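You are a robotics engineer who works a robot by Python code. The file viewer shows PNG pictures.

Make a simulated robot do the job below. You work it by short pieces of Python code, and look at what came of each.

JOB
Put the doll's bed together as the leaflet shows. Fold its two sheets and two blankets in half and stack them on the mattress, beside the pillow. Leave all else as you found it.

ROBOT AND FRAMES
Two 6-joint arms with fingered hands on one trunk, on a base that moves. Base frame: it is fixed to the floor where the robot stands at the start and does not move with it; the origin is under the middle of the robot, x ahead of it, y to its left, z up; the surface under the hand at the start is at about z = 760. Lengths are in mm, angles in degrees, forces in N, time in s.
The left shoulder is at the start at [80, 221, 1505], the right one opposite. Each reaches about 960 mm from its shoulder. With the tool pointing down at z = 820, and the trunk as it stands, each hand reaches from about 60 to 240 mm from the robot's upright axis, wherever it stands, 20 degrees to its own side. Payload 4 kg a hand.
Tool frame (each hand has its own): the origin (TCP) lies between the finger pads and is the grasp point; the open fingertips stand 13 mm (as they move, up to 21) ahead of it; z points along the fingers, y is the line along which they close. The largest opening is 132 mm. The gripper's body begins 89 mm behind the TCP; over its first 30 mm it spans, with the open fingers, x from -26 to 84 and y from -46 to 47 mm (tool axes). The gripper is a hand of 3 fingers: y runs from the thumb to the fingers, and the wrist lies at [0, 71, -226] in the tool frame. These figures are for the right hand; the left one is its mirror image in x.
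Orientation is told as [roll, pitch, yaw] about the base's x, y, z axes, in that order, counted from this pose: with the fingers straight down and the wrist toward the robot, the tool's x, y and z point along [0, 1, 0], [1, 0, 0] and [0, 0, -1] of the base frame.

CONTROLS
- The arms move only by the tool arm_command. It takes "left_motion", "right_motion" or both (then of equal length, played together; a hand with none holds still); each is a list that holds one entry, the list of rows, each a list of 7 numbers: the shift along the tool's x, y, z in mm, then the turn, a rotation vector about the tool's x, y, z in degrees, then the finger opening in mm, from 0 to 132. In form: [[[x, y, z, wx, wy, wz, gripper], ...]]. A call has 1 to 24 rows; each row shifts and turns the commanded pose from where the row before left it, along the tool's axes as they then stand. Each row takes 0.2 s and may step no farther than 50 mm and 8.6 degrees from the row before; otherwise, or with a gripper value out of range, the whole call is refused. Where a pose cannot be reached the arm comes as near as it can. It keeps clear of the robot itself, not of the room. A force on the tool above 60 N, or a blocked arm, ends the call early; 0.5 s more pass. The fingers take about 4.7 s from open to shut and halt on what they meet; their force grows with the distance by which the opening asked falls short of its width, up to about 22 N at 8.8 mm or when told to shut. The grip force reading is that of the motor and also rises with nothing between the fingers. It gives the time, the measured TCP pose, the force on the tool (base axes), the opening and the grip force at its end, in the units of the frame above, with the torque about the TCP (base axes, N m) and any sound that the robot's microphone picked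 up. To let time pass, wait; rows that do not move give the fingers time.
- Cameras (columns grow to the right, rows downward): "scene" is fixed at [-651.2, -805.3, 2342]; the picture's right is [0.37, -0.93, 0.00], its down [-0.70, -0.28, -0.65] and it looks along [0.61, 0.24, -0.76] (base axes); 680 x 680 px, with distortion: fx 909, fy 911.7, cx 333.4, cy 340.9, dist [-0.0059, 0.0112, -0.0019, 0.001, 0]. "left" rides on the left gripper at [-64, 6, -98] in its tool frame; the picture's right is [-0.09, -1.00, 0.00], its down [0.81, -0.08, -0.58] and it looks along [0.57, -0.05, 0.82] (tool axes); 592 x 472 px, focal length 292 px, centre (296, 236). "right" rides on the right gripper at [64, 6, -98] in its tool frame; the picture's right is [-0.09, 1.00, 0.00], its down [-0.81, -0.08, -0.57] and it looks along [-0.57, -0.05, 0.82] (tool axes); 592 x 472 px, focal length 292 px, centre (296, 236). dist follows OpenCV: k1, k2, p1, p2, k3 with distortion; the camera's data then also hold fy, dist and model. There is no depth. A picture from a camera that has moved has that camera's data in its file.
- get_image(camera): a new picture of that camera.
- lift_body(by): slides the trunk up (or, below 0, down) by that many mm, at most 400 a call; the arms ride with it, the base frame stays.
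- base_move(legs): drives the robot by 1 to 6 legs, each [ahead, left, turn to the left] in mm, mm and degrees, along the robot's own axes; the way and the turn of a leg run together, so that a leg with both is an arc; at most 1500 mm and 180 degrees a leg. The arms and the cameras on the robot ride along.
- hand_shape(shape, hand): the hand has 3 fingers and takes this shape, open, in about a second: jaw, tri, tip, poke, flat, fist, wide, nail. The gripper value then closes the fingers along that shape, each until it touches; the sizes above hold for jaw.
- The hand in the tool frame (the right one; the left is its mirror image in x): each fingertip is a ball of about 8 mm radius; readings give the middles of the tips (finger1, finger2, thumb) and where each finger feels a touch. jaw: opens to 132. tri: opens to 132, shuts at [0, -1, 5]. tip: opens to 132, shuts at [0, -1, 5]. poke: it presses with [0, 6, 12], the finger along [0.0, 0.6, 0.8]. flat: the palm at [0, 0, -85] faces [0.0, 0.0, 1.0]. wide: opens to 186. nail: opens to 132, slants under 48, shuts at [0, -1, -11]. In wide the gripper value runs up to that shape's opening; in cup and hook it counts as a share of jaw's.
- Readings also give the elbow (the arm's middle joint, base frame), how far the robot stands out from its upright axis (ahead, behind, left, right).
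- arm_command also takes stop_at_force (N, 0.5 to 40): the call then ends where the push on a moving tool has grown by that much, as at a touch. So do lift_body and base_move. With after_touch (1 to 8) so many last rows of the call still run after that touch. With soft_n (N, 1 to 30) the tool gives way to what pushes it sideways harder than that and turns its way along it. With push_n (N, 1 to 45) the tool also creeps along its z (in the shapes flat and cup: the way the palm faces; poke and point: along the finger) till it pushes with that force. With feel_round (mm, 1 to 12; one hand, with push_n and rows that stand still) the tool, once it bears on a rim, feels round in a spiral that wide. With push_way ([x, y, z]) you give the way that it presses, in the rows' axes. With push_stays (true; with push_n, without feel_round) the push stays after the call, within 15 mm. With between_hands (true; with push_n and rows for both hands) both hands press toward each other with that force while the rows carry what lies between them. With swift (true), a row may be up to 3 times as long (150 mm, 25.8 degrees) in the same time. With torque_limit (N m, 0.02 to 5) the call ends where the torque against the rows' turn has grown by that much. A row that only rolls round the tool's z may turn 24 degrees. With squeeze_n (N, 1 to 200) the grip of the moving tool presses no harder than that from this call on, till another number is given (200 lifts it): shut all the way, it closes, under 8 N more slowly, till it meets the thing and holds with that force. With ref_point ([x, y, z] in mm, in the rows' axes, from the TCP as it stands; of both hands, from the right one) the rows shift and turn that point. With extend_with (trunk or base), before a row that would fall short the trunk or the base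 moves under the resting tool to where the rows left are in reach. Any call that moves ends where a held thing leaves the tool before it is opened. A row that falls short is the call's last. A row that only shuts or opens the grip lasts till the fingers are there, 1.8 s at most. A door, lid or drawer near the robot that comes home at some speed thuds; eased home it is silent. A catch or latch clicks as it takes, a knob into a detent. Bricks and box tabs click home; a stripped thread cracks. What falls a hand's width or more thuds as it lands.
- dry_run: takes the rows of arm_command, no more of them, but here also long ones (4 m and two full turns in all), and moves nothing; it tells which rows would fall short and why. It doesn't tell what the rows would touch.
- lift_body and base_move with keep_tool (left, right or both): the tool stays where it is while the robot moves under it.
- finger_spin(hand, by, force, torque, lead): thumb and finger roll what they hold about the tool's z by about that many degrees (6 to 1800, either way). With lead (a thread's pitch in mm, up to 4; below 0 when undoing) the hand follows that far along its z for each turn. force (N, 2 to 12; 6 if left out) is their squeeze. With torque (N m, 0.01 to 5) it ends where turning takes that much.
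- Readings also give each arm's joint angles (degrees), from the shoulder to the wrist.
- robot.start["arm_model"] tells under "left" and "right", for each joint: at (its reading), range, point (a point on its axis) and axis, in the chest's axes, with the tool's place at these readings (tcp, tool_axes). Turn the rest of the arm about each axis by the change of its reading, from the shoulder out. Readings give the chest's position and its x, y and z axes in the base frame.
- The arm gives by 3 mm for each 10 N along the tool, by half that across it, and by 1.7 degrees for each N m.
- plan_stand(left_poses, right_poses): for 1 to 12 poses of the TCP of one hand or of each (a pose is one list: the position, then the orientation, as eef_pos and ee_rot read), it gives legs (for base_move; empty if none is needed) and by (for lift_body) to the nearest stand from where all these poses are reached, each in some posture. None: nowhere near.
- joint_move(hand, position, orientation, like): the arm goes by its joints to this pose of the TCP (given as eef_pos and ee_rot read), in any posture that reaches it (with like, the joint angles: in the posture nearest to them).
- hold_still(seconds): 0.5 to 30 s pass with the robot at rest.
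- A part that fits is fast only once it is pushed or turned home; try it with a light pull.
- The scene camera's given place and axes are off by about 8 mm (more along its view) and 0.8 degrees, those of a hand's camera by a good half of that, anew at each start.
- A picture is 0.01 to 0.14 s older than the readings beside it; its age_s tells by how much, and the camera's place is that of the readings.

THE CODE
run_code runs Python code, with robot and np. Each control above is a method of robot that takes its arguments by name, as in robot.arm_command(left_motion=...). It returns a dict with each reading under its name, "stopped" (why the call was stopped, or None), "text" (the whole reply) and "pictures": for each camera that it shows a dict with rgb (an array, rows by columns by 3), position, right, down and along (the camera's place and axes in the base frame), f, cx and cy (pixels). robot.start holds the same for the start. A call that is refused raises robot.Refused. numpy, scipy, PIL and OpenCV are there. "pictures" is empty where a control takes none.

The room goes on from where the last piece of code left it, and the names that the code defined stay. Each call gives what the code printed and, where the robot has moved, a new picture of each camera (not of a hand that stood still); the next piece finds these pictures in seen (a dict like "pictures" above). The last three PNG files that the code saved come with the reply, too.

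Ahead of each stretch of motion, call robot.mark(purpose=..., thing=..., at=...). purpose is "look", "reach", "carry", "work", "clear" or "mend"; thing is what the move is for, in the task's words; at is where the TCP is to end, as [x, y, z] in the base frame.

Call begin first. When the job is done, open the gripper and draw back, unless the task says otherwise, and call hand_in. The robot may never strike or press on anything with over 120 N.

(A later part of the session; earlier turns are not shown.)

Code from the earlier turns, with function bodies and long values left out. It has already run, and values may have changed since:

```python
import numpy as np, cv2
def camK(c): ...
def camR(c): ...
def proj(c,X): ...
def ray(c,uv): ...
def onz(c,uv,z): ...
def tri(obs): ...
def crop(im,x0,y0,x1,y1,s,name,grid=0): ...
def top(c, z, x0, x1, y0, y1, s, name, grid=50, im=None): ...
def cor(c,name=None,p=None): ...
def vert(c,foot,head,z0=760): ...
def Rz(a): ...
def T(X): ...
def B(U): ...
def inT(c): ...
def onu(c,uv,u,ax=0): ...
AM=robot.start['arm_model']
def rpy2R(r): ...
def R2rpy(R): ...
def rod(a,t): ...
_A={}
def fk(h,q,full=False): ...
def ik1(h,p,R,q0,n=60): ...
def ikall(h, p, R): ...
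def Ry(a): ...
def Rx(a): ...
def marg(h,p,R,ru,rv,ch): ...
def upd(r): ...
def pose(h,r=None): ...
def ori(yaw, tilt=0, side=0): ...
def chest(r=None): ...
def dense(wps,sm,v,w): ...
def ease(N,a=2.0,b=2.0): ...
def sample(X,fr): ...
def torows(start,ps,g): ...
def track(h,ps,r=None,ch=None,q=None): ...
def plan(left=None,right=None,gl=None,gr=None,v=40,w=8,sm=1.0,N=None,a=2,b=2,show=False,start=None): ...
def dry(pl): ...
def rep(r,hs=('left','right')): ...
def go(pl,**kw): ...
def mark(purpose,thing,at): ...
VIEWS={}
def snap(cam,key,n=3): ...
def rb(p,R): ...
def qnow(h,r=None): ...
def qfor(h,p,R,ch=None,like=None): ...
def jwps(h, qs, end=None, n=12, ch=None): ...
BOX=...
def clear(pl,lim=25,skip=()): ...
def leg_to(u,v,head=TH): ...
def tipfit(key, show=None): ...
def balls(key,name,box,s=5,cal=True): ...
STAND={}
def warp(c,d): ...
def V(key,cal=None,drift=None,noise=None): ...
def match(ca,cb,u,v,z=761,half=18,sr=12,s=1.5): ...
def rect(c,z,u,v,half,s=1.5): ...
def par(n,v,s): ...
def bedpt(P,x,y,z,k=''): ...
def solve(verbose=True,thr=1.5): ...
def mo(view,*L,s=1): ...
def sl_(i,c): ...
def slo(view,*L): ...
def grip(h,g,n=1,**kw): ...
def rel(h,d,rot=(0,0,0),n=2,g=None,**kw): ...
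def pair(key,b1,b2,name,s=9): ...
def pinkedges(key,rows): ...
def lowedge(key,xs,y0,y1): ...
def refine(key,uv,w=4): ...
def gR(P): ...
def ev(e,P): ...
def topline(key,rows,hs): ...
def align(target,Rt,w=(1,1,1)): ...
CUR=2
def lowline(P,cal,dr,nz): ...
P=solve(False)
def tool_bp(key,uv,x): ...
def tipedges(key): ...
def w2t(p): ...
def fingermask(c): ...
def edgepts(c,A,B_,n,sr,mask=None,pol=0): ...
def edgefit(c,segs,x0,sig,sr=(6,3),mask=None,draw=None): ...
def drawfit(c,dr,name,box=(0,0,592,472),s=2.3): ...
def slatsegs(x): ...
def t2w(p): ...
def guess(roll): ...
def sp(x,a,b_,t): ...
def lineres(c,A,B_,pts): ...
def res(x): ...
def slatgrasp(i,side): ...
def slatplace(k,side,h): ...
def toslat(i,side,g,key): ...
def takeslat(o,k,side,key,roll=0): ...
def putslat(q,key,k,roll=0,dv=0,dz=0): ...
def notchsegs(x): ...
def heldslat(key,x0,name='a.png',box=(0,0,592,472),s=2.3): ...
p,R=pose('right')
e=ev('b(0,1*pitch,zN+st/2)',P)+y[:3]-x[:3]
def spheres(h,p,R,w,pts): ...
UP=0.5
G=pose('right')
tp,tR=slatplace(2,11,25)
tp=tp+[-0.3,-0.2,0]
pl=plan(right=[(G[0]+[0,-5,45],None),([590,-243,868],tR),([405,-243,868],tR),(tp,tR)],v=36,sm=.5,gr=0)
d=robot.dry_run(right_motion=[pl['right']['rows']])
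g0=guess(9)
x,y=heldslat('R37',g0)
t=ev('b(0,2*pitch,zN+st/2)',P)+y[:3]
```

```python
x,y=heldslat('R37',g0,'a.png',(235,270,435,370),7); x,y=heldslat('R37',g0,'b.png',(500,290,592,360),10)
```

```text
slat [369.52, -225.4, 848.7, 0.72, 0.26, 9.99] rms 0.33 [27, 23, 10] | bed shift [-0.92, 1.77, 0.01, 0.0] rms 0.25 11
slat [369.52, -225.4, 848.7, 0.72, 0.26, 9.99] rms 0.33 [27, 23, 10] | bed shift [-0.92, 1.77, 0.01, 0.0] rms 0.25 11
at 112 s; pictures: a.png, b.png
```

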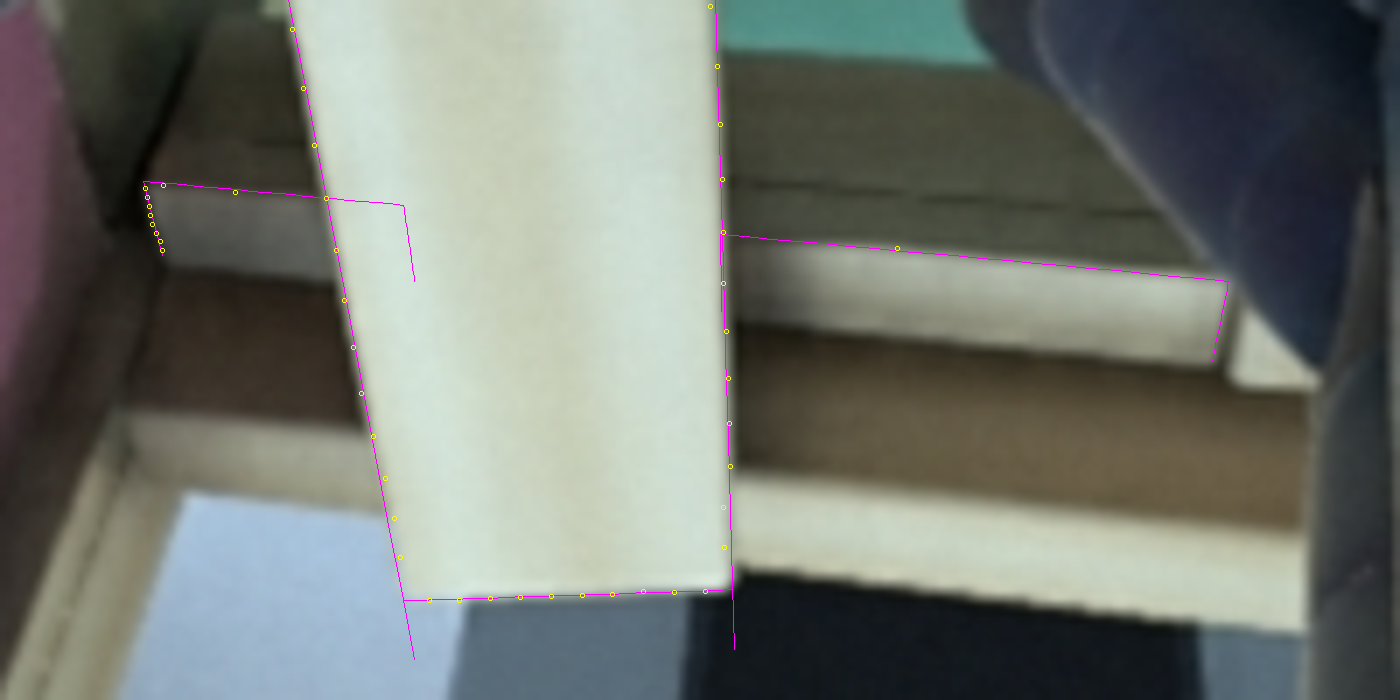

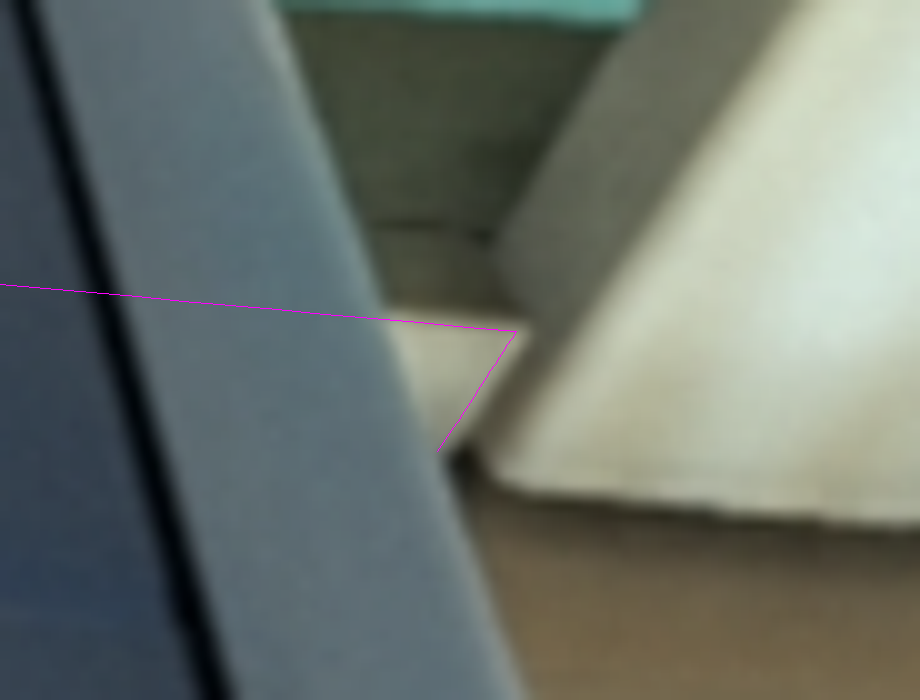

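```python
p,R=pose('right'); t=p+[0.6,1.9,-24.3]; Rn=Rz(-0.45)@R; mark('carry','slat',t)
pl=plan(right=[(np.r_[t[:2],p[2]-6],Rn),(t,Rn)],N=7,a=0,b=5,v=5,sm=0); r=go(pl,stop_at_force=3)
snap('right','R38'); STAND['R38']=CUR
g0=guess(10); g0[3]=0.2; g0[0]-=0.8
x,y=heldslat('R38',g0,'a.png',(235,270,435,400),7); t=ev('b(0,2*pitch,zN+st/2)',P)+y[:3]; print('to go',(t-x[:3]).round(2).tolist(),'guess',g0)
```

```text
right N 7 step 5.5 0.4 ikerr 0.1 margins [ 78.  58.  43. 117.  43.  58.] dq 1.0 qend [-29.  -8. 101.  47. -70. 112.]
right T [ 371.4 -223.9  828.6] rpy [ -0.3  11.4 -90.4] F [-0.4 -1.5 -0.8] M [218. -44.  40.] w 25.2 gf 9.9 q [-29.1, -8.2, 0.0, 101.6, 46.6, -70.0, 112.2]
t 113.5 stopped: None chest z 1430.4 {'right_touch': [[10.9, 13.3, 4.4], [-12.4, 14.1, 4.8], [0.6, -13.8, 2.7]], "right joints allow a turn about the tool's z of": [40.0, -70.0]}
slat [369.71, -222.99, 824.77, 0.28, 0.41, 10.43] rms 0.22 [27, 23, 10] | bed shift [-0.87, 1.64, 0.01, 0.0] rms 0.25 14
to go [1.56, 0.36, -2.9] guess [ 371.1 -222.6  824.2    0.2    0.    10. ]
at 113 s; pictures: scene, right, a.png
```

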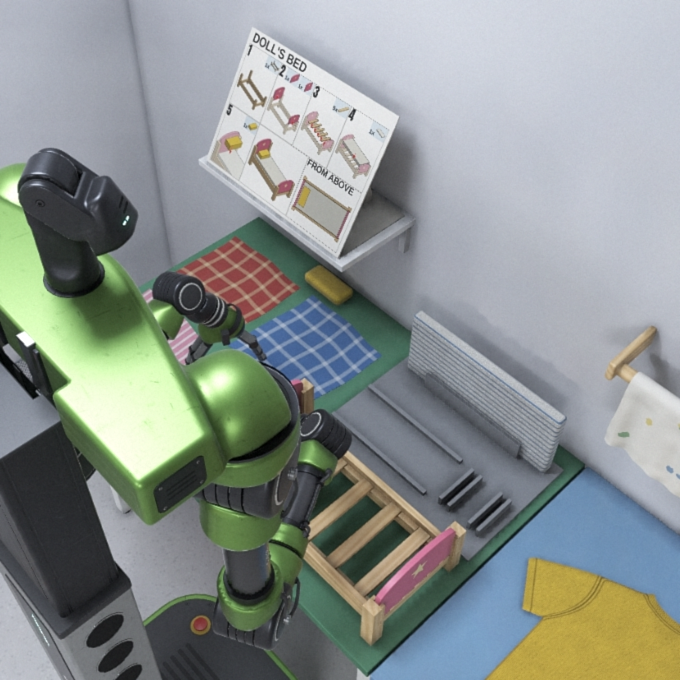

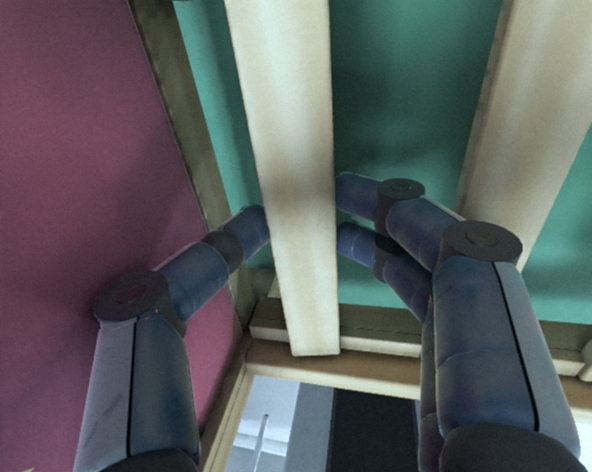

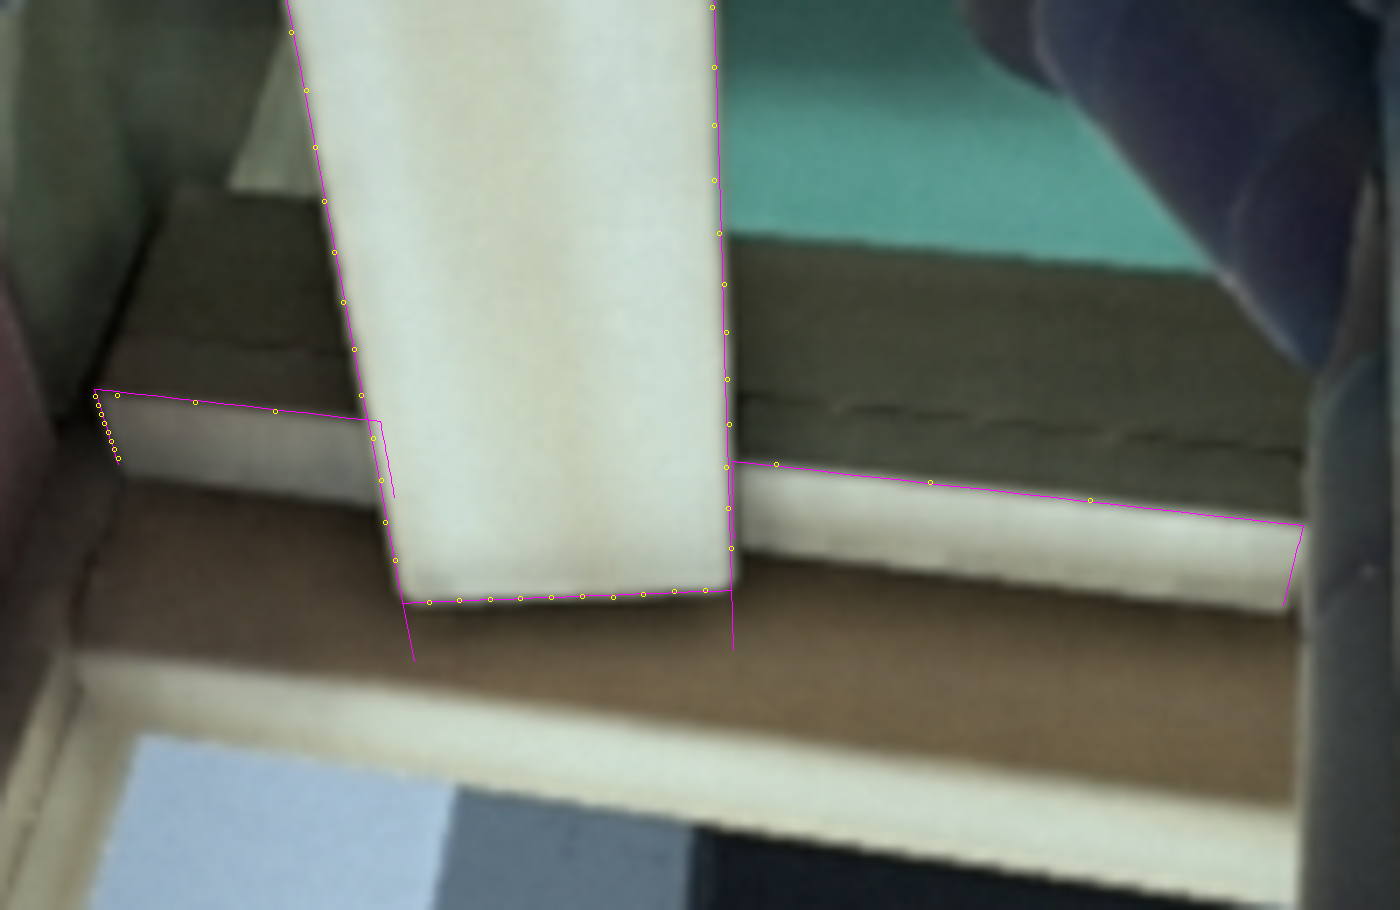

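```python
mark('clear','slat',pose('right')[0])
r=grip('right',32); snap('right','R39'); STAND['R39']=CUR
x,y=heldslat('R39',np.r_[ev('b(-1.5,2*pitch+1.5,zN+st/2+.5)',P),0.2,0,2],'a.png',(235,270,435,400),7); t=ev('b(0,2*pitch,zN+st/2)',P)+y[:3]; print('to go',(t-x[:3]).round(2).tolist())
```

```text
right T [ 371.4 -225.1  827.4] rpy [ -0.4  11.5 -90.5] F [-0.4 -4.8 -2.9] M [299. -29.  30.] w 30.7 gf 0.2 q [-28.9, -8.3, 0.0, 101.4, 46.8, -69.9, 111.9]
t 114.9 stopped: None chest z 1430.4 {'left_mean force': [0.13, -0.41, 0.03], 'right_mean force': [-1.43, -2.95, -1.69], 'right_touch': [None, None, [-0.5, -62.3, -42.0]], "right joints allow a turn about the tool's z of": [40.0, -70.0]}
[[[12.0, 22.0, 5.9], [-11.3, 22.0, 4.2], [-0.4, -23.7, 2.9]]]
slat [369.48, -223.07, 823.63, 0.23, -0.23, 8.7] rms 0.24 [28, 26, 10] | bed shift [-0.74, 1.63, 0.01, 0.0] rms 0.21 14
to go [1.92, 0.42, -1.76]
at 115 s; pictures: scene, right, a.png
```

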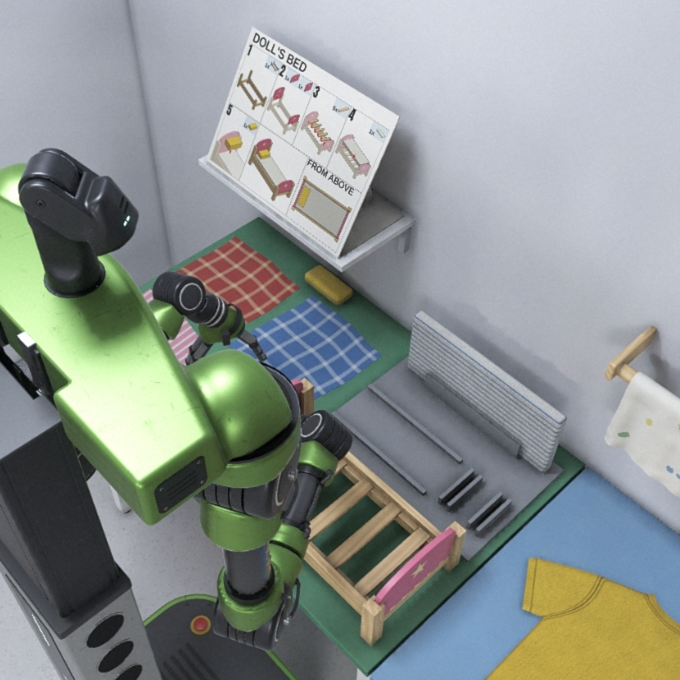

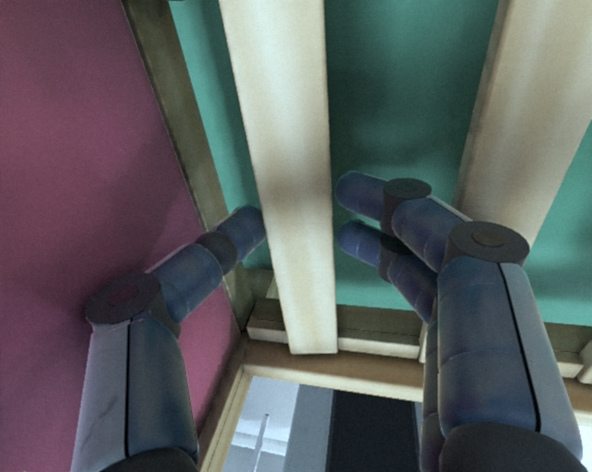

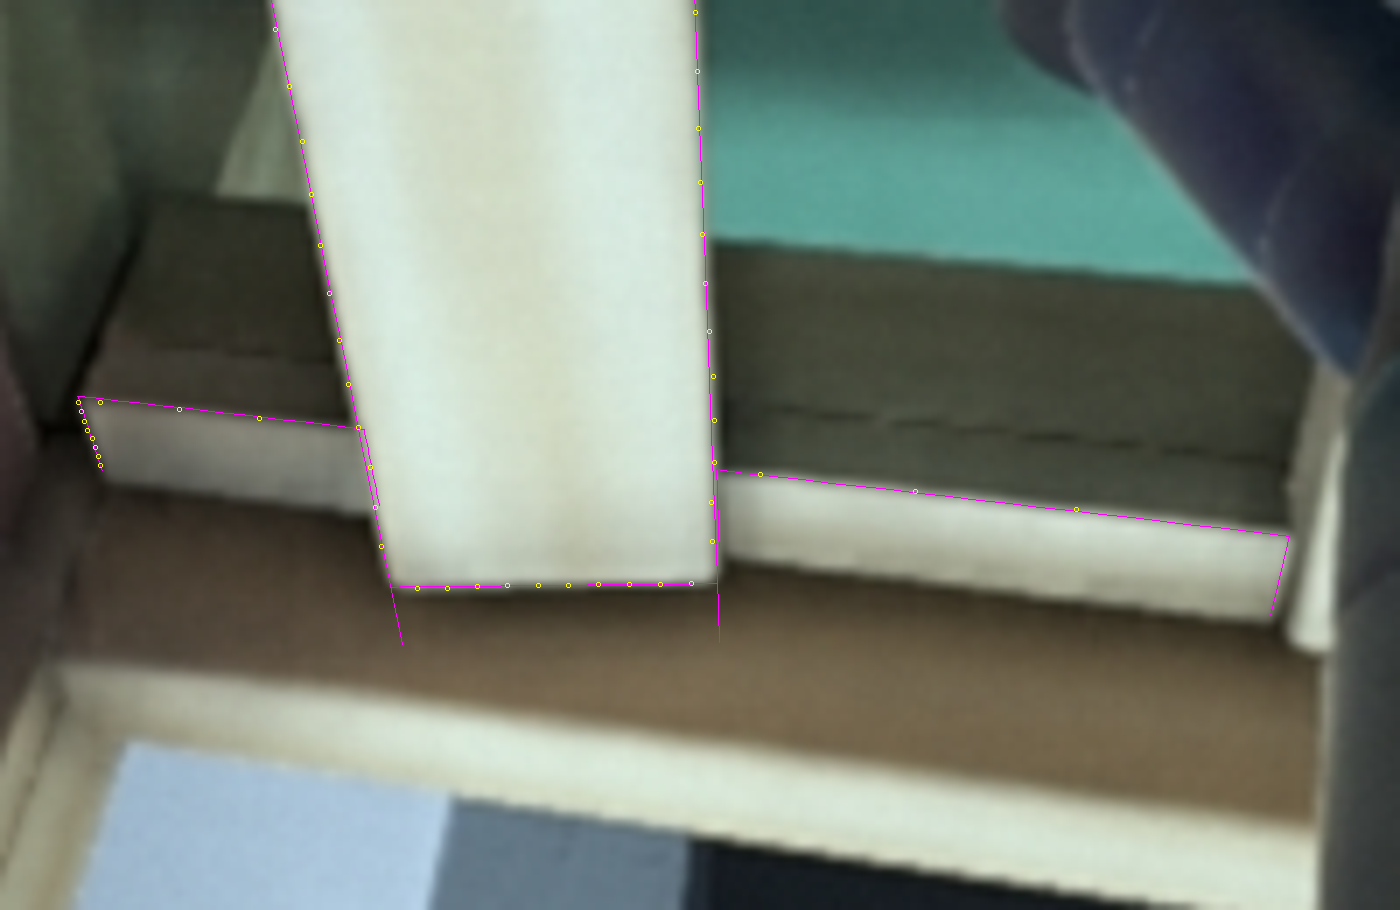

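```python
p,R=pose('right'); mark('work','slat',p+[0,-11,5])
pl=plan(right=[(p+[0,-2,10],R),(p+[0,-12,12],R)],N=4,a=0,b=0,sm=0); r=go(pl)
snap('right','R40'); STAND['R40']=CUR
x,y=heldslat('R40',np.r_[ev('b(-1.5,2*pitch+1.5,zN+st/2+.5)',P),0.2,0,4],'a.png',(205,250,405,380),7); t=ev('b(0,2*pitch,zN+st/2)',P)+y[:3]; print('to go',(t-x[:3]).round(2).tolist())
```

```text
right N 4 step 5.1 0.0 ikerr 0.1 margins [ 79.  57.  43. 117.  42.  59.] dq 1.0 qend [-27.  -9. 104.  47. -73. 112.]
right T [ 371.3 -235.7  840.3] rpy [ -0.3  11.3 -90.4] F [ 0.3 -0.6 -0.6] M [151.  79.   0.] w 30.7 gf 0.1 q [-27.2, -9.1, 0.0, 104.4, 46.6, -72.6, 112.3]
t 116.2 stopped: None chest z 1430.4 {"right joints allow a turn about the tool's z of": [40.0, -70.0]}
slat [369.5, -222.61, 820.72, 0.2, -0.12, -0.33] rms 0.32 [27, 29, 10] | bed shift [-0.75, 1.78, 0.02, 0.0] rms 0.68 16
to go [1.88, 0.12, 1.16]
at 116 s; pictures: scene, right, a.png
```

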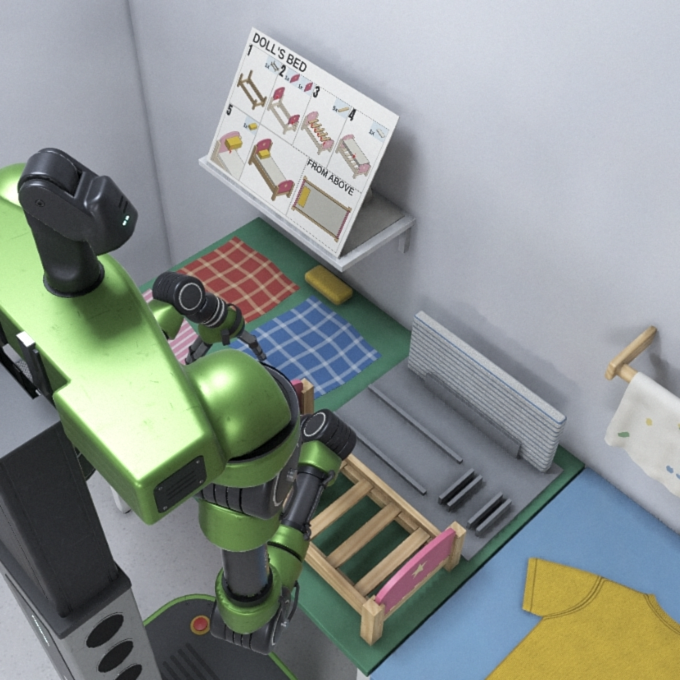

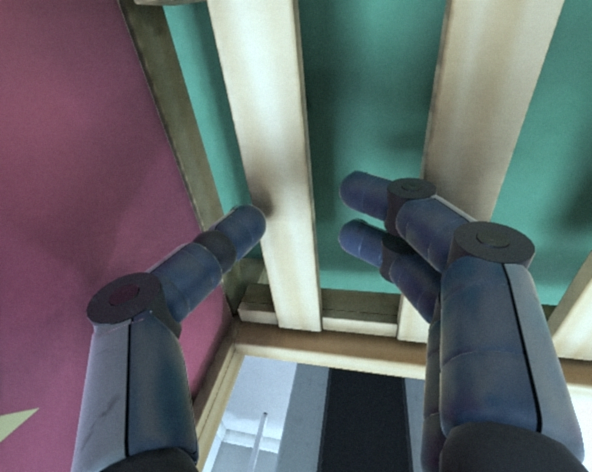

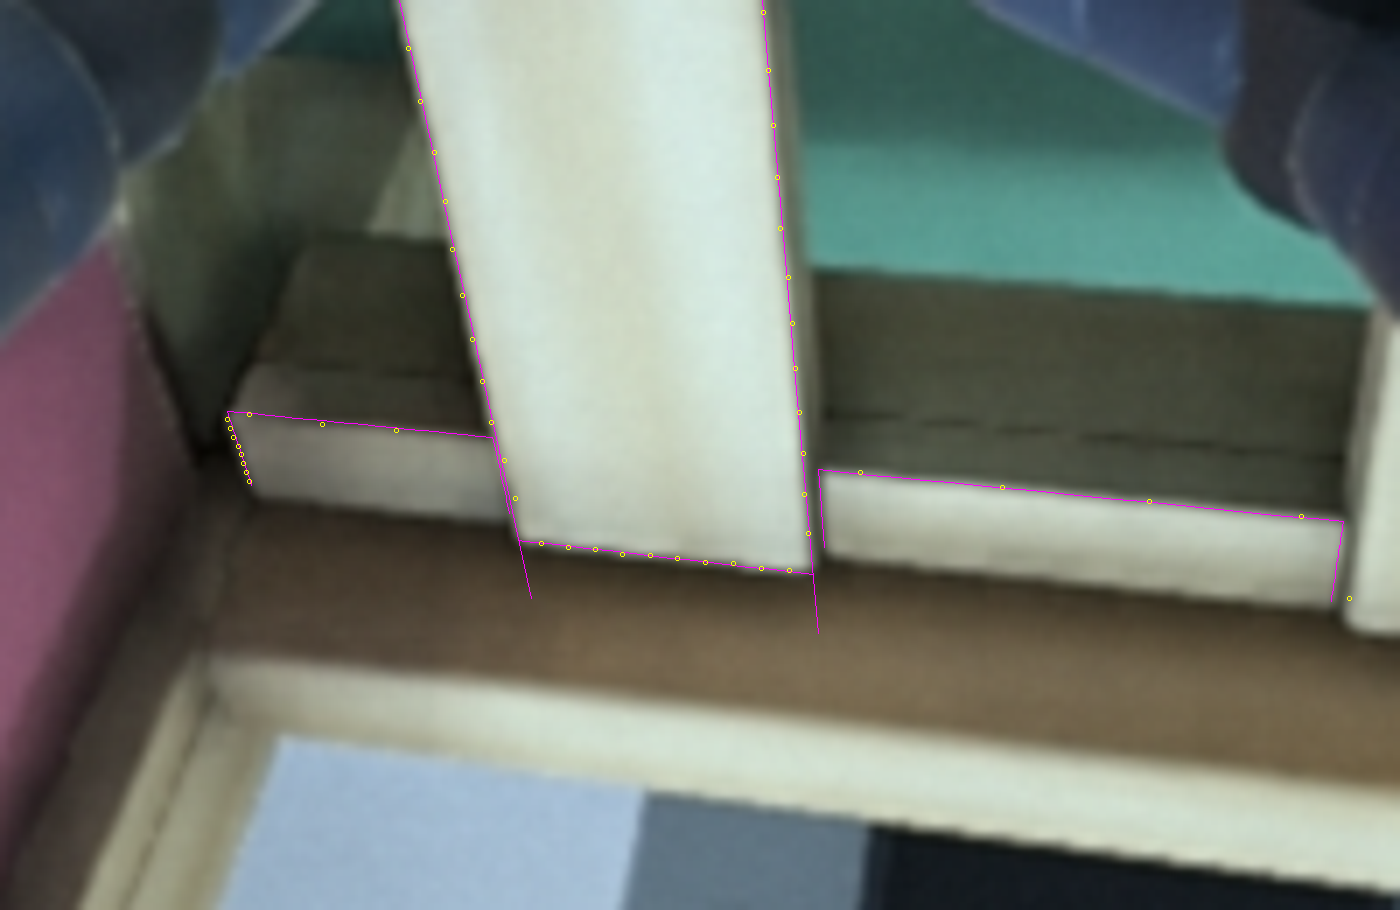

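```python
snap('scene','S40',8); c=V('S40')
print('front face',onz(c,[(407.5,367),(541,471.5),(550,465)],766.5))
print('top',onu(c,[(413.5,315.5),(559.5,423.5)],769), onu(c,[(421,310),(566,417.5)],795))
c3=V('R3'); print('R3',onz(c3,[(305,12),(250,16.5)],766.5)); crop(c3['rgb'],0,0,350,70,4,'a.png',10)
print('table back',onz(c,[(584,464),(400,323),(259,217)],759.6))
crop(VIEWS['L2']['rgb'],500,100,592,472,3,'b.png',20)
def mR(tilt,gam): return Ry(tilt)@Rx(gam)@ori(180)   # tilt>0: top of the hand goes toward the wall
cp,cR=chest(); print(cp)
for ch in (1430,1400,1370):
  for gam in (-20,-10,0,10,20):
    s=''
    for p,tl in (([782,-378,922],0),([782,-378,990],0),([620,-375,1030],25),([470,-372,950],60),([436,-372,888],72),([430,-372,880],15)):
        o=ikall('right',cR.T@(np.array(p)-[cp[0],cp[1],ch]),cR.T@mR(tl,gam)); o=[x for x in o if abs(x[1][3])<120]
        s+=' | '+('%3d %s'%(o[0][0],o[0][1][2:].round().astype(int).tolist()) if o else 'far')
    print(ch,gam,s)
```

```text
front face [[ 767.8 -190.5  766.5]
 [ 769.6 -568.5  766.5]
 [ 795.9 -571.2  766.5]]
top [[ 769.  -189.1  935.1]
 [ 769.  -572.7  939. ]] [[ 795.  -186.8  931.4]
 [ 795.  -570.3  931.8]]
R3 [[ 767.6 -573.   766.5]
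 [ 769.5 -518.4  766.5]]
table back [[ 854.6 -616.   759.6]
 [ 856.   -82.4  759.6]
 [ 851.7  426.7  759.6]]
[   5.9 -275.6 1430.4]
1430 -20  | far |   9 [41, -31, -60, -162] |  -5 [72, -20, -100, -177] |  -5 [62, -9, -116, -177] |  -4 [38, -4, -108, -177] |  10 [102, -27, -89, -162]
1430 -10  |  12 [33, -23, -48, -160] |   6 [49, -19, -60, -166] |  -1 [75, -12, -101, -173] |  -1 [65, -2, -116, -172] |   0 [41, 1, -108, -172] |  11 [106, -18, -86, -161]
1430 0  |   6 [40, -9, -48, -166] |   4 [53, -8, -60, -168] |   3 [78, -3, -100, -169] |  -1 [67, 5, -116, -166] |   5 [45, 7, -109, -167] |  11 [109, -8, -83, -161]
1430 10  |   1 [42, 4, -47, -171] |   2 [55, 3, -59, -170] |   7 [80, 5, -99, -165] |   0 [70, 12, -115, -160] |   6 [49, 13, -109, -162] |  10 [111, 1, -80, -161]
1430 20  |  -4 [42, 18, -46, -177] |   0 [55, 15, -57, -172] |  11 [82, 14, -97, -161] |   1 [73, 18, -114, -154] |   6 [54, 19, -109, -156] |   9 [111, 12, -76, -162]
1400 -20  |  14 [31, -34, -53, -157] |   6 [47, -29, -64, -165] |  -6 [75, -20, -104, -178] |  -6 [67, -9, -121, -178] |  -5 [48, -5, -115, -177] |   8 [106, -27, -93, -164]
1400 -10  |   9 [41, -21, -54, -163] |   4 [53, -18, -65, -167] |  -1 [78, -12, -104, -174] |  -6 [69, -2, -121, -172] |   0 [50, 1, -115, -172] |   9 [110, -18, -91, -162]
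1400 0  |   5 [47, -8, -54, -167] |   3 [57, -8, -64, -169] |   2 [80, -3, -104, -169] |  -5 [72, 5, -121, -165] |   0 [53, 7, -115, -166] |  10 [113, -8, -88, -161]
1400 10  |   1 [49, 4, -53, -170] |   2 [59, 3, -63, -170] |   7 [82, 6, -103, -164] |  -4 [74, 12, -120, -159] |   0 [57, 14, -115, -160] |  11 [115, 1, -85, -161]
1400 20  |  -2 [49, 16, -51, -174] |   1 [59, 14, -62, -171] |  12 [84, 14, -101, -160] |  -3 [77, 19, -118, -153] |   0 [61, 19, -114, -154] |  10 [115, 12, -81, -161]
1370 -20  |  10 [40, -31, -58, -161] |   4 [51, -28, -68, -168] |  -7 [77, -21, -107, -180] | -10 [72, -10, -126, -179] |  -5 [56, -5, -121, -178] |   5 [110, -27, -98, -166]
1370 -10  |   6 [47, -19, -59, -165] |   3 [56, -18, -69, -169] |  -2 [80, -12, -108, -175] | -10 [73, -2, -126, -172] |  -6 [58, 2, -121, -171] |   8 [114, -18, -96, -164]
1370 0  |   4 [52, -8, -59, -168] |   2 [60, -7, -69, -169] |   2 [82, -3, -108, -169] | -10 [76, 5, -125, -165] |  -6 [60, 8, -121, -165] |   9 [117, -8, -93, -162]
1370 10  |   2 [54, 4, -58, -170] |   2 [62, 3, -68, -169] |   8 [84, 6, -107, -164] |  -9 [78, 13, -124, -158] |  -5 [63, 14, -120, -158] |  11 [119, 1, -90, -161]
1370 20  |   0 [54, 15, -56, -173] |   2 [62, 14, -66, -170] |  10 [86, 14, -105, -159] |  -7 [81, 20, -123, -151] |  -4 [67, 20, -119, -152] |  11 [119, 12, -87, -160]
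at 116 s; pictures: a.png, b.png
```

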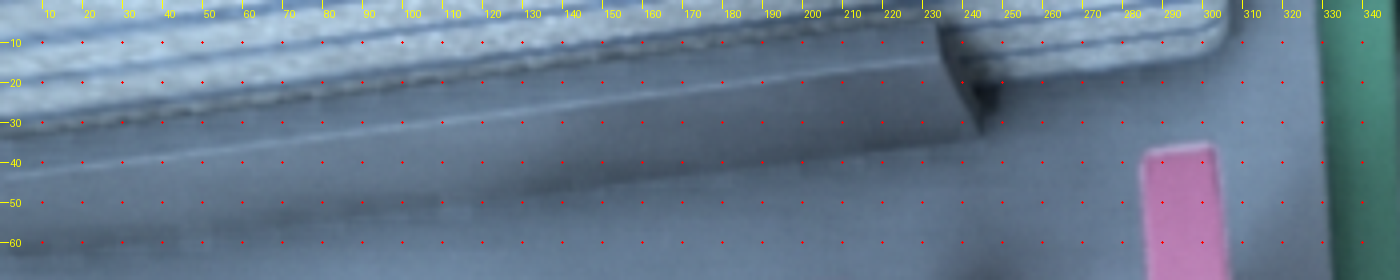

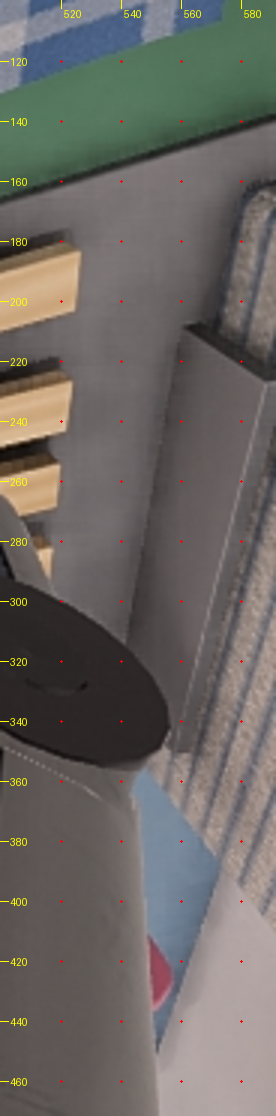

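```python
BOX['mattress']=([768,-573,760],[796,-188,938]); BOX['wall']=([856,-1500,0],[1000,1500,2500]); BOX['slats']=([280,-560,810],[465,-185,827]); BOX['rack']=([750,-520,760],[812,-235,810])
GAM=3
hv=(np.array([778,-379,985.]),mR(0,GAM))
wp=[([385,-280,905],ori(-75,12,8)),([470,-350,975],ori(-20,38)),([560,-385,1000],ori(45,40)),([660,-385,1010],ori(110,22)),([740,-381,1005],ori(160,5)),hv]
pl=plan(right=wp,gr=42,v=45,w=8.3,sm=1.5,show=False); clear(pl,40)
for (p,R),t in list(zip(pl['right']['ps'],pl['right']['tr']))[::3]: print(p.round(),t[0].round(),round(t[1]))
def dryall(pl,step=2):
    # long rows: every second pose, so that the whole path fits in one dry run
    kw={}
    for h in pl:
        ps=pl[h]['ps']; k=int(np.ceil(len(ps)/24)); ps=ps[::-1][::k][::-1]; kw[h+'_motion']=[torows(pose(h),ps,pl[h]['rows'][-1][6])]
    t=robot.dry_run(**kw)['text']; print([l for l in t.split('\n') if 'fingertips' not in l]); return 'every row' in t
dryall(pl)
```

```text
right N 37 step 27.7 8.3 ikerr 56.9 margins [ 80.  56.  24. 117.   0.   4.] dq 10.0 qend [ -10.   45.   55.   -4.  -60. -168.]
right clearance {'wall': (18, 'finger', 36), 'mattress': (36, 'finger', 36), 'hboard': (15, 'finger', 0), 'slats': (1, 'finger', 0)}
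arm to arm (162, 'finger', 'finger', 0)
[ 373. -240.  846.] [-27.  -9. 105.  46. -74. 111.] 0
[ 393. -282.  904.] [-24. -10. 117.  40. -89.  96.] 0
[ 424. -312.  937.] [ -23.   -7.  121.   31. -104.   78.] 0
[ 457. -339.  963.] [ -23.   -4.  123.   19. -114.   55.] 0
[ 491. -358.  980.] [ -22.    0.  121.    4. -115.   28.] 38
[ 525. -372.  990.] [ -23.    5.  117.  -15. -115.   -1.] 57
[ 560. -382.  999.] [ -23.    9.  112.  -32. -115.  -29.] 28
[ 597. -385. 1004.] [ -22.   14.  105.  -42. -112.  -55.] 0
[ 634. -385. 1007.] [ -21.   19.   98.  -46. -101.  -78.] 0
[ 671. -384. 1009.] [ -19.   24.   91.  -44.  -89. -101.] 0
[ 709. -383. 1007.] [ -16.   30.   83.  -34.  -77. -124.] 0
[ 749. -381.  998.] [ -12.   37.   70.  -19.  -67. -150.] 0
[ 778. -379.  985.] [ -10.   45.   55.   -4.  -60. -168.] 0
['right hand would fall short: row 7, 8, 9, 10, 11, 12, 13, 14, 15, 16, 17 (row 7: joint 5 at its end (1 is at the shoulder); short by 29.0 mm and 16.0 degrees; another posture of the arm reaches the last pose; with extend_with the robot looks for a place from which the rows are in reach)']
at 116 s; pictures: scene
```

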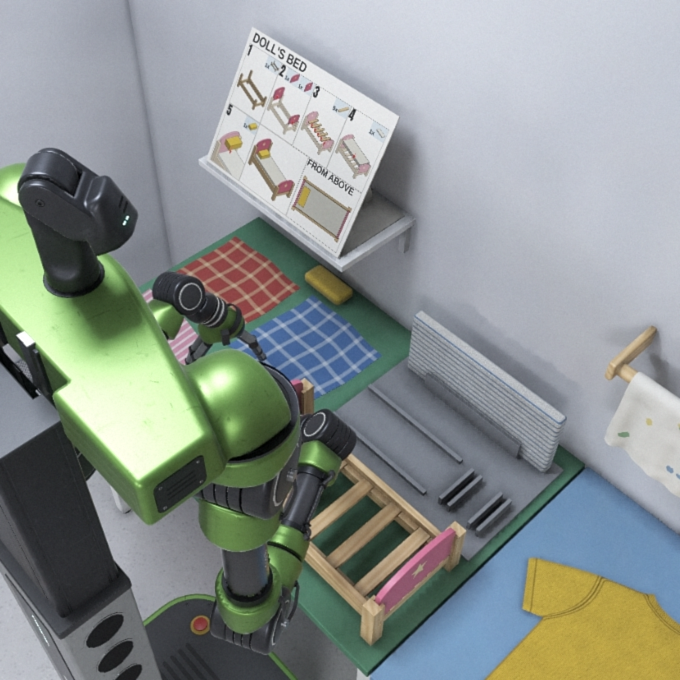

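```python
import os,glob,inspect
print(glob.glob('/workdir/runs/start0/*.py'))
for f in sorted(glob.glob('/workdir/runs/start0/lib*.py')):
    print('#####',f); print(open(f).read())
r=robot.get_image(camera='scene')
from PIL import Image
Image.fromarray(r['pictures']['scene']['rgb']).resize((1360,1360),Image.LANCZOS).save('scene_now.png')
```

```text
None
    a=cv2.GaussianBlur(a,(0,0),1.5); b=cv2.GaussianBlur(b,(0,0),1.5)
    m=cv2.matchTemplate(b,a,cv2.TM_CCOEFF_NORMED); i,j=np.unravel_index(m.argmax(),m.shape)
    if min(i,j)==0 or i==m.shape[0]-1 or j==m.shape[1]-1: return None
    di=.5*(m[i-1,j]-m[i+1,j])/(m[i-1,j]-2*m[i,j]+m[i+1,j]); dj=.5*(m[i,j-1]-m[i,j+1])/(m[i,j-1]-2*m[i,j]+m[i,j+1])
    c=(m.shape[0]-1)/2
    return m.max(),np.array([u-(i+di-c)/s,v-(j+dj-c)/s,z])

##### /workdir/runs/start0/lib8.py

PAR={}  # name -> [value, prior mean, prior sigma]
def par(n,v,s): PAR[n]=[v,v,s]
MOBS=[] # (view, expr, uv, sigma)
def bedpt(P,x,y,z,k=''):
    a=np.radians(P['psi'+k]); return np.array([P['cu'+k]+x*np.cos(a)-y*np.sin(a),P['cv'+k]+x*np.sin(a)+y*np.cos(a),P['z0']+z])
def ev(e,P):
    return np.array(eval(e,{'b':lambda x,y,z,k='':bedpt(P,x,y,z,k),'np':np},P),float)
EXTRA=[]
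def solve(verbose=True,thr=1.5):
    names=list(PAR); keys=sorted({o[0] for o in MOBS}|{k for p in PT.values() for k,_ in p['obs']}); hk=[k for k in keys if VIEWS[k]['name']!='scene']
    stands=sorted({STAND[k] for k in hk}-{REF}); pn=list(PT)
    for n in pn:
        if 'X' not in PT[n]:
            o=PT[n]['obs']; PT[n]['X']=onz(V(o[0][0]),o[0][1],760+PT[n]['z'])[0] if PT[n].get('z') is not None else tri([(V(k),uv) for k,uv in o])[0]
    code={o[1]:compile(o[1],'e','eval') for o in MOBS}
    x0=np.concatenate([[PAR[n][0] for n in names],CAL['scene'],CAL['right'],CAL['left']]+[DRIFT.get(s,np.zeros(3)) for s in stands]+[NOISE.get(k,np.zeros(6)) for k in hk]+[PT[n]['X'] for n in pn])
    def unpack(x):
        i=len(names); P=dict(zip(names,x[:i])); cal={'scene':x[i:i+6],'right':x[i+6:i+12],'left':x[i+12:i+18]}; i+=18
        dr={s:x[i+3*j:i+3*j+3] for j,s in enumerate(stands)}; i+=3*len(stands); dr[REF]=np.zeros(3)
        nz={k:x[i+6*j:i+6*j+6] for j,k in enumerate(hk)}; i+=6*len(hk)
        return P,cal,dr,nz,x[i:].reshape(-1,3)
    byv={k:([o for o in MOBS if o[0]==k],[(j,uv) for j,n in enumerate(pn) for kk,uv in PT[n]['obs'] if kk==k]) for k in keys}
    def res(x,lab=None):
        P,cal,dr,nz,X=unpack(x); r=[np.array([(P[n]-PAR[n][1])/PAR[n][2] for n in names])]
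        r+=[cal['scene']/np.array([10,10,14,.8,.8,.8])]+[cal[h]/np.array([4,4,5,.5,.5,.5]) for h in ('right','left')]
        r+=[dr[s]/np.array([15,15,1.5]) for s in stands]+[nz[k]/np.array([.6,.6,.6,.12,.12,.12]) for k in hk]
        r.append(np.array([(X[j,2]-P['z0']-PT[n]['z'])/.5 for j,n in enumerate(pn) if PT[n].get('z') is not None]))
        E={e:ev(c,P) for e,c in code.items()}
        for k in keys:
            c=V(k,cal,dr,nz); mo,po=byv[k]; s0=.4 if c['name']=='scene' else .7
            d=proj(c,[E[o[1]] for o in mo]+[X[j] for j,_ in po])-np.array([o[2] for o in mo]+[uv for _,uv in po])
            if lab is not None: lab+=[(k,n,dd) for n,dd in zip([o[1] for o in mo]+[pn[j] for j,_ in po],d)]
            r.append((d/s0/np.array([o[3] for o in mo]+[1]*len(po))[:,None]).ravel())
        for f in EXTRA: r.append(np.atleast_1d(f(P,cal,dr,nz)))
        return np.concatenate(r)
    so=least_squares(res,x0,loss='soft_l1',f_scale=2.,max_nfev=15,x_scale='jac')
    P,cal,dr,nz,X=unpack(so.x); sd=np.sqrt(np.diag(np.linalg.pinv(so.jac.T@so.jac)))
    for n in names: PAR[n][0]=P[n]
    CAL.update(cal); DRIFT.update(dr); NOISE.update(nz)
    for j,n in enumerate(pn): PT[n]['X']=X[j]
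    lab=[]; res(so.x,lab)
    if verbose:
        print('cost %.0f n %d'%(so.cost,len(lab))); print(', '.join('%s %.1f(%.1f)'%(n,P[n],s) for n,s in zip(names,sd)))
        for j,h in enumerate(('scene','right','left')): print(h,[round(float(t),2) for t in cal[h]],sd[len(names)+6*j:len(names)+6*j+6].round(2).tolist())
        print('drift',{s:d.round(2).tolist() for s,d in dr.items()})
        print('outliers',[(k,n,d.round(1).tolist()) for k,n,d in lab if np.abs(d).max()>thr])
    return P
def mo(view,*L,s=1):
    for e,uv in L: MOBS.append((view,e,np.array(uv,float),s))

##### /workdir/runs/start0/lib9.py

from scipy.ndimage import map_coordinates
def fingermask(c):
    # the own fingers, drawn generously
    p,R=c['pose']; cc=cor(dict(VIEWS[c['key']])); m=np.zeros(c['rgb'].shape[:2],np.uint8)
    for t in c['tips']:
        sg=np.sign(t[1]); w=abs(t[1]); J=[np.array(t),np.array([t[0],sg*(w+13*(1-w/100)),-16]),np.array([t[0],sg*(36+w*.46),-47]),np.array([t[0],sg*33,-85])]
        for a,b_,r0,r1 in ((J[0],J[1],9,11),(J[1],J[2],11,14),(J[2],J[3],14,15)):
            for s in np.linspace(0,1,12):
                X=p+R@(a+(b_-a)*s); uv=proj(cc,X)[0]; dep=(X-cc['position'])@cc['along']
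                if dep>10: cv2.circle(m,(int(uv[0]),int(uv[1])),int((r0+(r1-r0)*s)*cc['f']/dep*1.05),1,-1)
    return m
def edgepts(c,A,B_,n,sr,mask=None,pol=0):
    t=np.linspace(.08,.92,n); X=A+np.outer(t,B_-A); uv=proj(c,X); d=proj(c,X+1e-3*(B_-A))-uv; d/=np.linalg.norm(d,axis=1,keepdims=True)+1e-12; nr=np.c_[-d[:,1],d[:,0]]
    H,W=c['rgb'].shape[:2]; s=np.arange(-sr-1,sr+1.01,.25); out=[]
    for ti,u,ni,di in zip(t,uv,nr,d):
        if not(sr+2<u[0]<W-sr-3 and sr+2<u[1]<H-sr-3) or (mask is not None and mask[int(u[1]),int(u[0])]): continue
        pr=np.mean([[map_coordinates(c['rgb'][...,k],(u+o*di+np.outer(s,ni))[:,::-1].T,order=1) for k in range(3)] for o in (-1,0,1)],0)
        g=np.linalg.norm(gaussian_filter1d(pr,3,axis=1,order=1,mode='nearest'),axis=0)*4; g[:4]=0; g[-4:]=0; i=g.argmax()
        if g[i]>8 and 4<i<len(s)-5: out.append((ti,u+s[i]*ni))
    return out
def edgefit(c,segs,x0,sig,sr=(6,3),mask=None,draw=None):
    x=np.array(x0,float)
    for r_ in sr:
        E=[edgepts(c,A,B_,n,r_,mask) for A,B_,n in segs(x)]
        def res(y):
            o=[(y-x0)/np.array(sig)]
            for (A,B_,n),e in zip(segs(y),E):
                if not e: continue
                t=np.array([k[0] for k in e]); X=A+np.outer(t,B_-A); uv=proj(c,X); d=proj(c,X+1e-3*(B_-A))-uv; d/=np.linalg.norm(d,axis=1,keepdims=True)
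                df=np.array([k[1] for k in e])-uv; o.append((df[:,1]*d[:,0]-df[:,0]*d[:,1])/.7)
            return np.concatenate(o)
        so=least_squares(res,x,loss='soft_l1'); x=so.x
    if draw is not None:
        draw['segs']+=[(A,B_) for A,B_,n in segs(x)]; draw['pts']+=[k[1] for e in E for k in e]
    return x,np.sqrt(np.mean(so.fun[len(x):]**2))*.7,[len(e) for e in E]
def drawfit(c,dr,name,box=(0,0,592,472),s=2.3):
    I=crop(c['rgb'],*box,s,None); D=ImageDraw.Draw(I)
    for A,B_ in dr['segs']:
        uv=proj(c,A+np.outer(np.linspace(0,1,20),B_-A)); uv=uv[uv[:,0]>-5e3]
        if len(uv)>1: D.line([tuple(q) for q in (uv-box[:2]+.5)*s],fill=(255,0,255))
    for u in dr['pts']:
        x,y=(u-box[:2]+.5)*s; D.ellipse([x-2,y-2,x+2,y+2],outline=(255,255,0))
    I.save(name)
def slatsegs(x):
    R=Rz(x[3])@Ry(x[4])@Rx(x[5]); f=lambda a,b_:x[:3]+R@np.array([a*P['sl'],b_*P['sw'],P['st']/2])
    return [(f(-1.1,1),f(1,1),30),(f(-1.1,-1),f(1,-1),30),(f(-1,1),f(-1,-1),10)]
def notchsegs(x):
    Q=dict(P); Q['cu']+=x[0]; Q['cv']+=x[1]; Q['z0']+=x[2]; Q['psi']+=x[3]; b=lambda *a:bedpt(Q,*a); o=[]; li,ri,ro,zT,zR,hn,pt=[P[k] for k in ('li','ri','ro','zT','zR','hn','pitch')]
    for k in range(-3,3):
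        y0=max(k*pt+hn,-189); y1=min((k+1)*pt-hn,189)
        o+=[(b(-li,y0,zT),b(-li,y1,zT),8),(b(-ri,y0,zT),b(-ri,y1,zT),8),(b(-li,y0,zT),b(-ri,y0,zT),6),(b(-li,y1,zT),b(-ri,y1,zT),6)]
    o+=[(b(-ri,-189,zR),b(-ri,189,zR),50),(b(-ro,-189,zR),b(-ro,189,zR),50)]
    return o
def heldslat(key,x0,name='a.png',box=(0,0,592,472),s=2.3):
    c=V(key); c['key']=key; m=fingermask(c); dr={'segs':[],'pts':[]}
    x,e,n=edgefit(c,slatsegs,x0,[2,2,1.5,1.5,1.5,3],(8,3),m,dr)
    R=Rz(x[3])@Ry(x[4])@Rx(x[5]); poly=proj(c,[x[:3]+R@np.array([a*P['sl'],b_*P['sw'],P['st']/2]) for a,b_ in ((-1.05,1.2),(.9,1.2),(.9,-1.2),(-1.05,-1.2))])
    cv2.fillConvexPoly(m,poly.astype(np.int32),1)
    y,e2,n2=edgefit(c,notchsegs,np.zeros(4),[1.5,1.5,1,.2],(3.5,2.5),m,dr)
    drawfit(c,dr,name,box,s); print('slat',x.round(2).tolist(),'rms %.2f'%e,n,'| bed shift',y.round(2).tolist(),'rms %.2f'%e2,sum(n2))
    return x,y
at 116 s; pictures: scene_now.png
```

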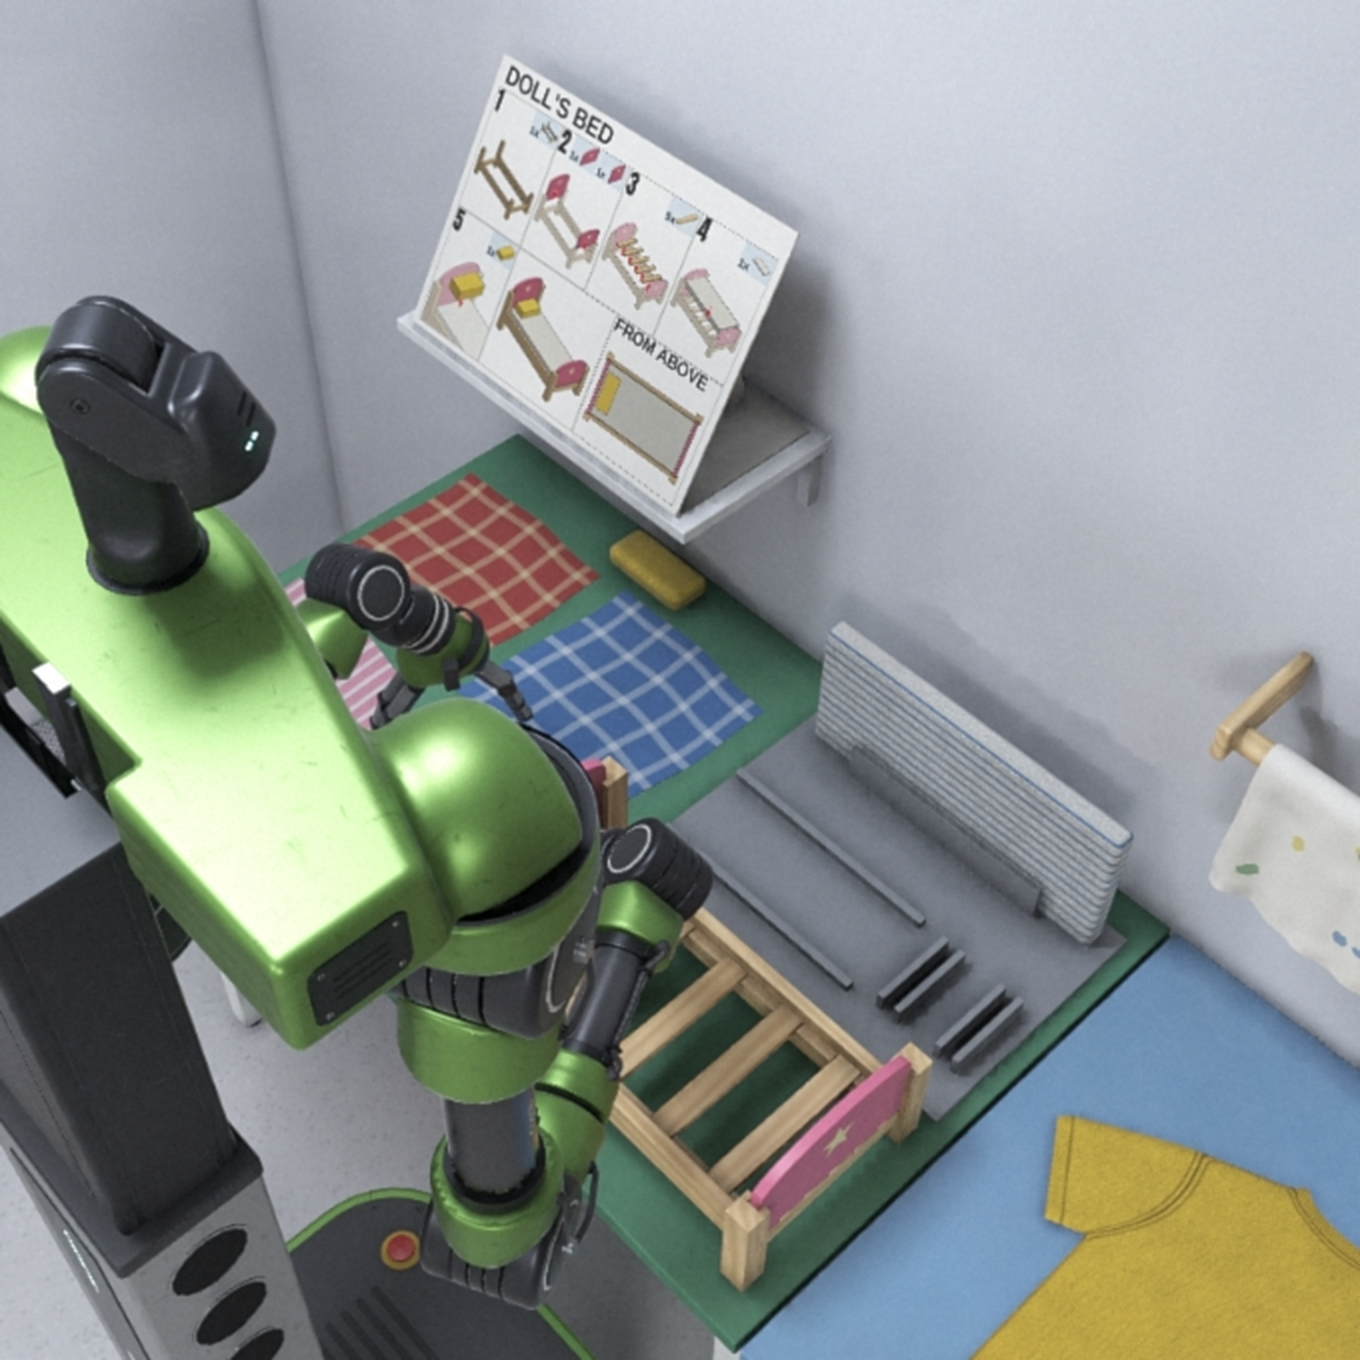

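```python
fs=sorted(glob.glob('/workdir/runs/start0/lib*.py'))
print(open(fs[3]).read()[:1900])
print(mR(0,3).round(3)); print(mR(72,3).round(3))
for h in AM: print(h,{k:np.round(v,1).tolist() for k,v in _A[h].items()})
```

```text
from scipy.ndimage import gaussian_filter1d
from scipy.spatial.transform import Slerp
ST8={'r':robot.start}
GR={'left':132.,'right':132.}
[[-0.  -1.   0. ]
 [-1.   0.   0.1]
 [-0.1  0.  -1. ]]
[[-0.1 -0.3 -0.9]
 [-1.   0.   0.1]
 [-0.   1.  -0.3]]
left {'at': [-0.0, 17.0, 57.2, 0.1, -114.1, 0.1], 'rng': [[-107.0, 107.0], [-66.0, 124.0], [2.0, 147.0], [-164.0, 164.0], [-115.0, 115.0], [-172.0, 172.0]], 'pt': [[75.9, 220.9, 103.9], [76.1, 220.9, 0.3], [223.3, 220.8, -346.7], [318.5, 220.8, -412.7], [542.5, 220.8, -475.2], [497.7, 220.7, -529.0]], 'ax': [[-0.0, 0.0, 1.0], [-0.0, -1.0, 0.0], [-0.0, -1.0, 0.0], [-1.0, 0.0, 0.3], [0.0, -1.0, 0.0], [0.6, 0.0, 0.8]], 'tcp': [472.8, 220.6, -701.1], 'R': [[-0.0, 1.0, 0.0], [1.0, 0.0, 0.0], [0.0, 0.0, -1.0]]}
right {'at': [0.0, 17.1, 57.3, 0.0, -114.2, -0.0], 'rng': [[-107.0, 107.0], [-66.0, 124.0], [2.0, 147.0], [-164.0, 164.0], [-115.0, 115.0], [-172.0, 172.0]], 'pt': [[75.9, -220.8, 103.9], [76.1, -220.8, 0.3], [223.4, -220.8, -346.6], [318.7, -220.8, -412.5], [542.8, -220.8, -474.7], [498.0, -220.8, -528.5]], 'ax': [[0.0, 0.0, -1.0], [-0.0, -1.0, 0.0], [-0.0, -1.0, 0.0], [1.0, -0.0, -0.3], [0.0, -1.0, 0.0], [-0.6, 0.0, -0.8]], 'tcp': [473.2, -220.8, -700.6], 'R': [[-0.0, 1.0, 0.0], [1.0, 0.0, 0.0], [0.0, 0.0, -1.0]]}
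at 116 s; pictures: none, as the robot has not moved
```

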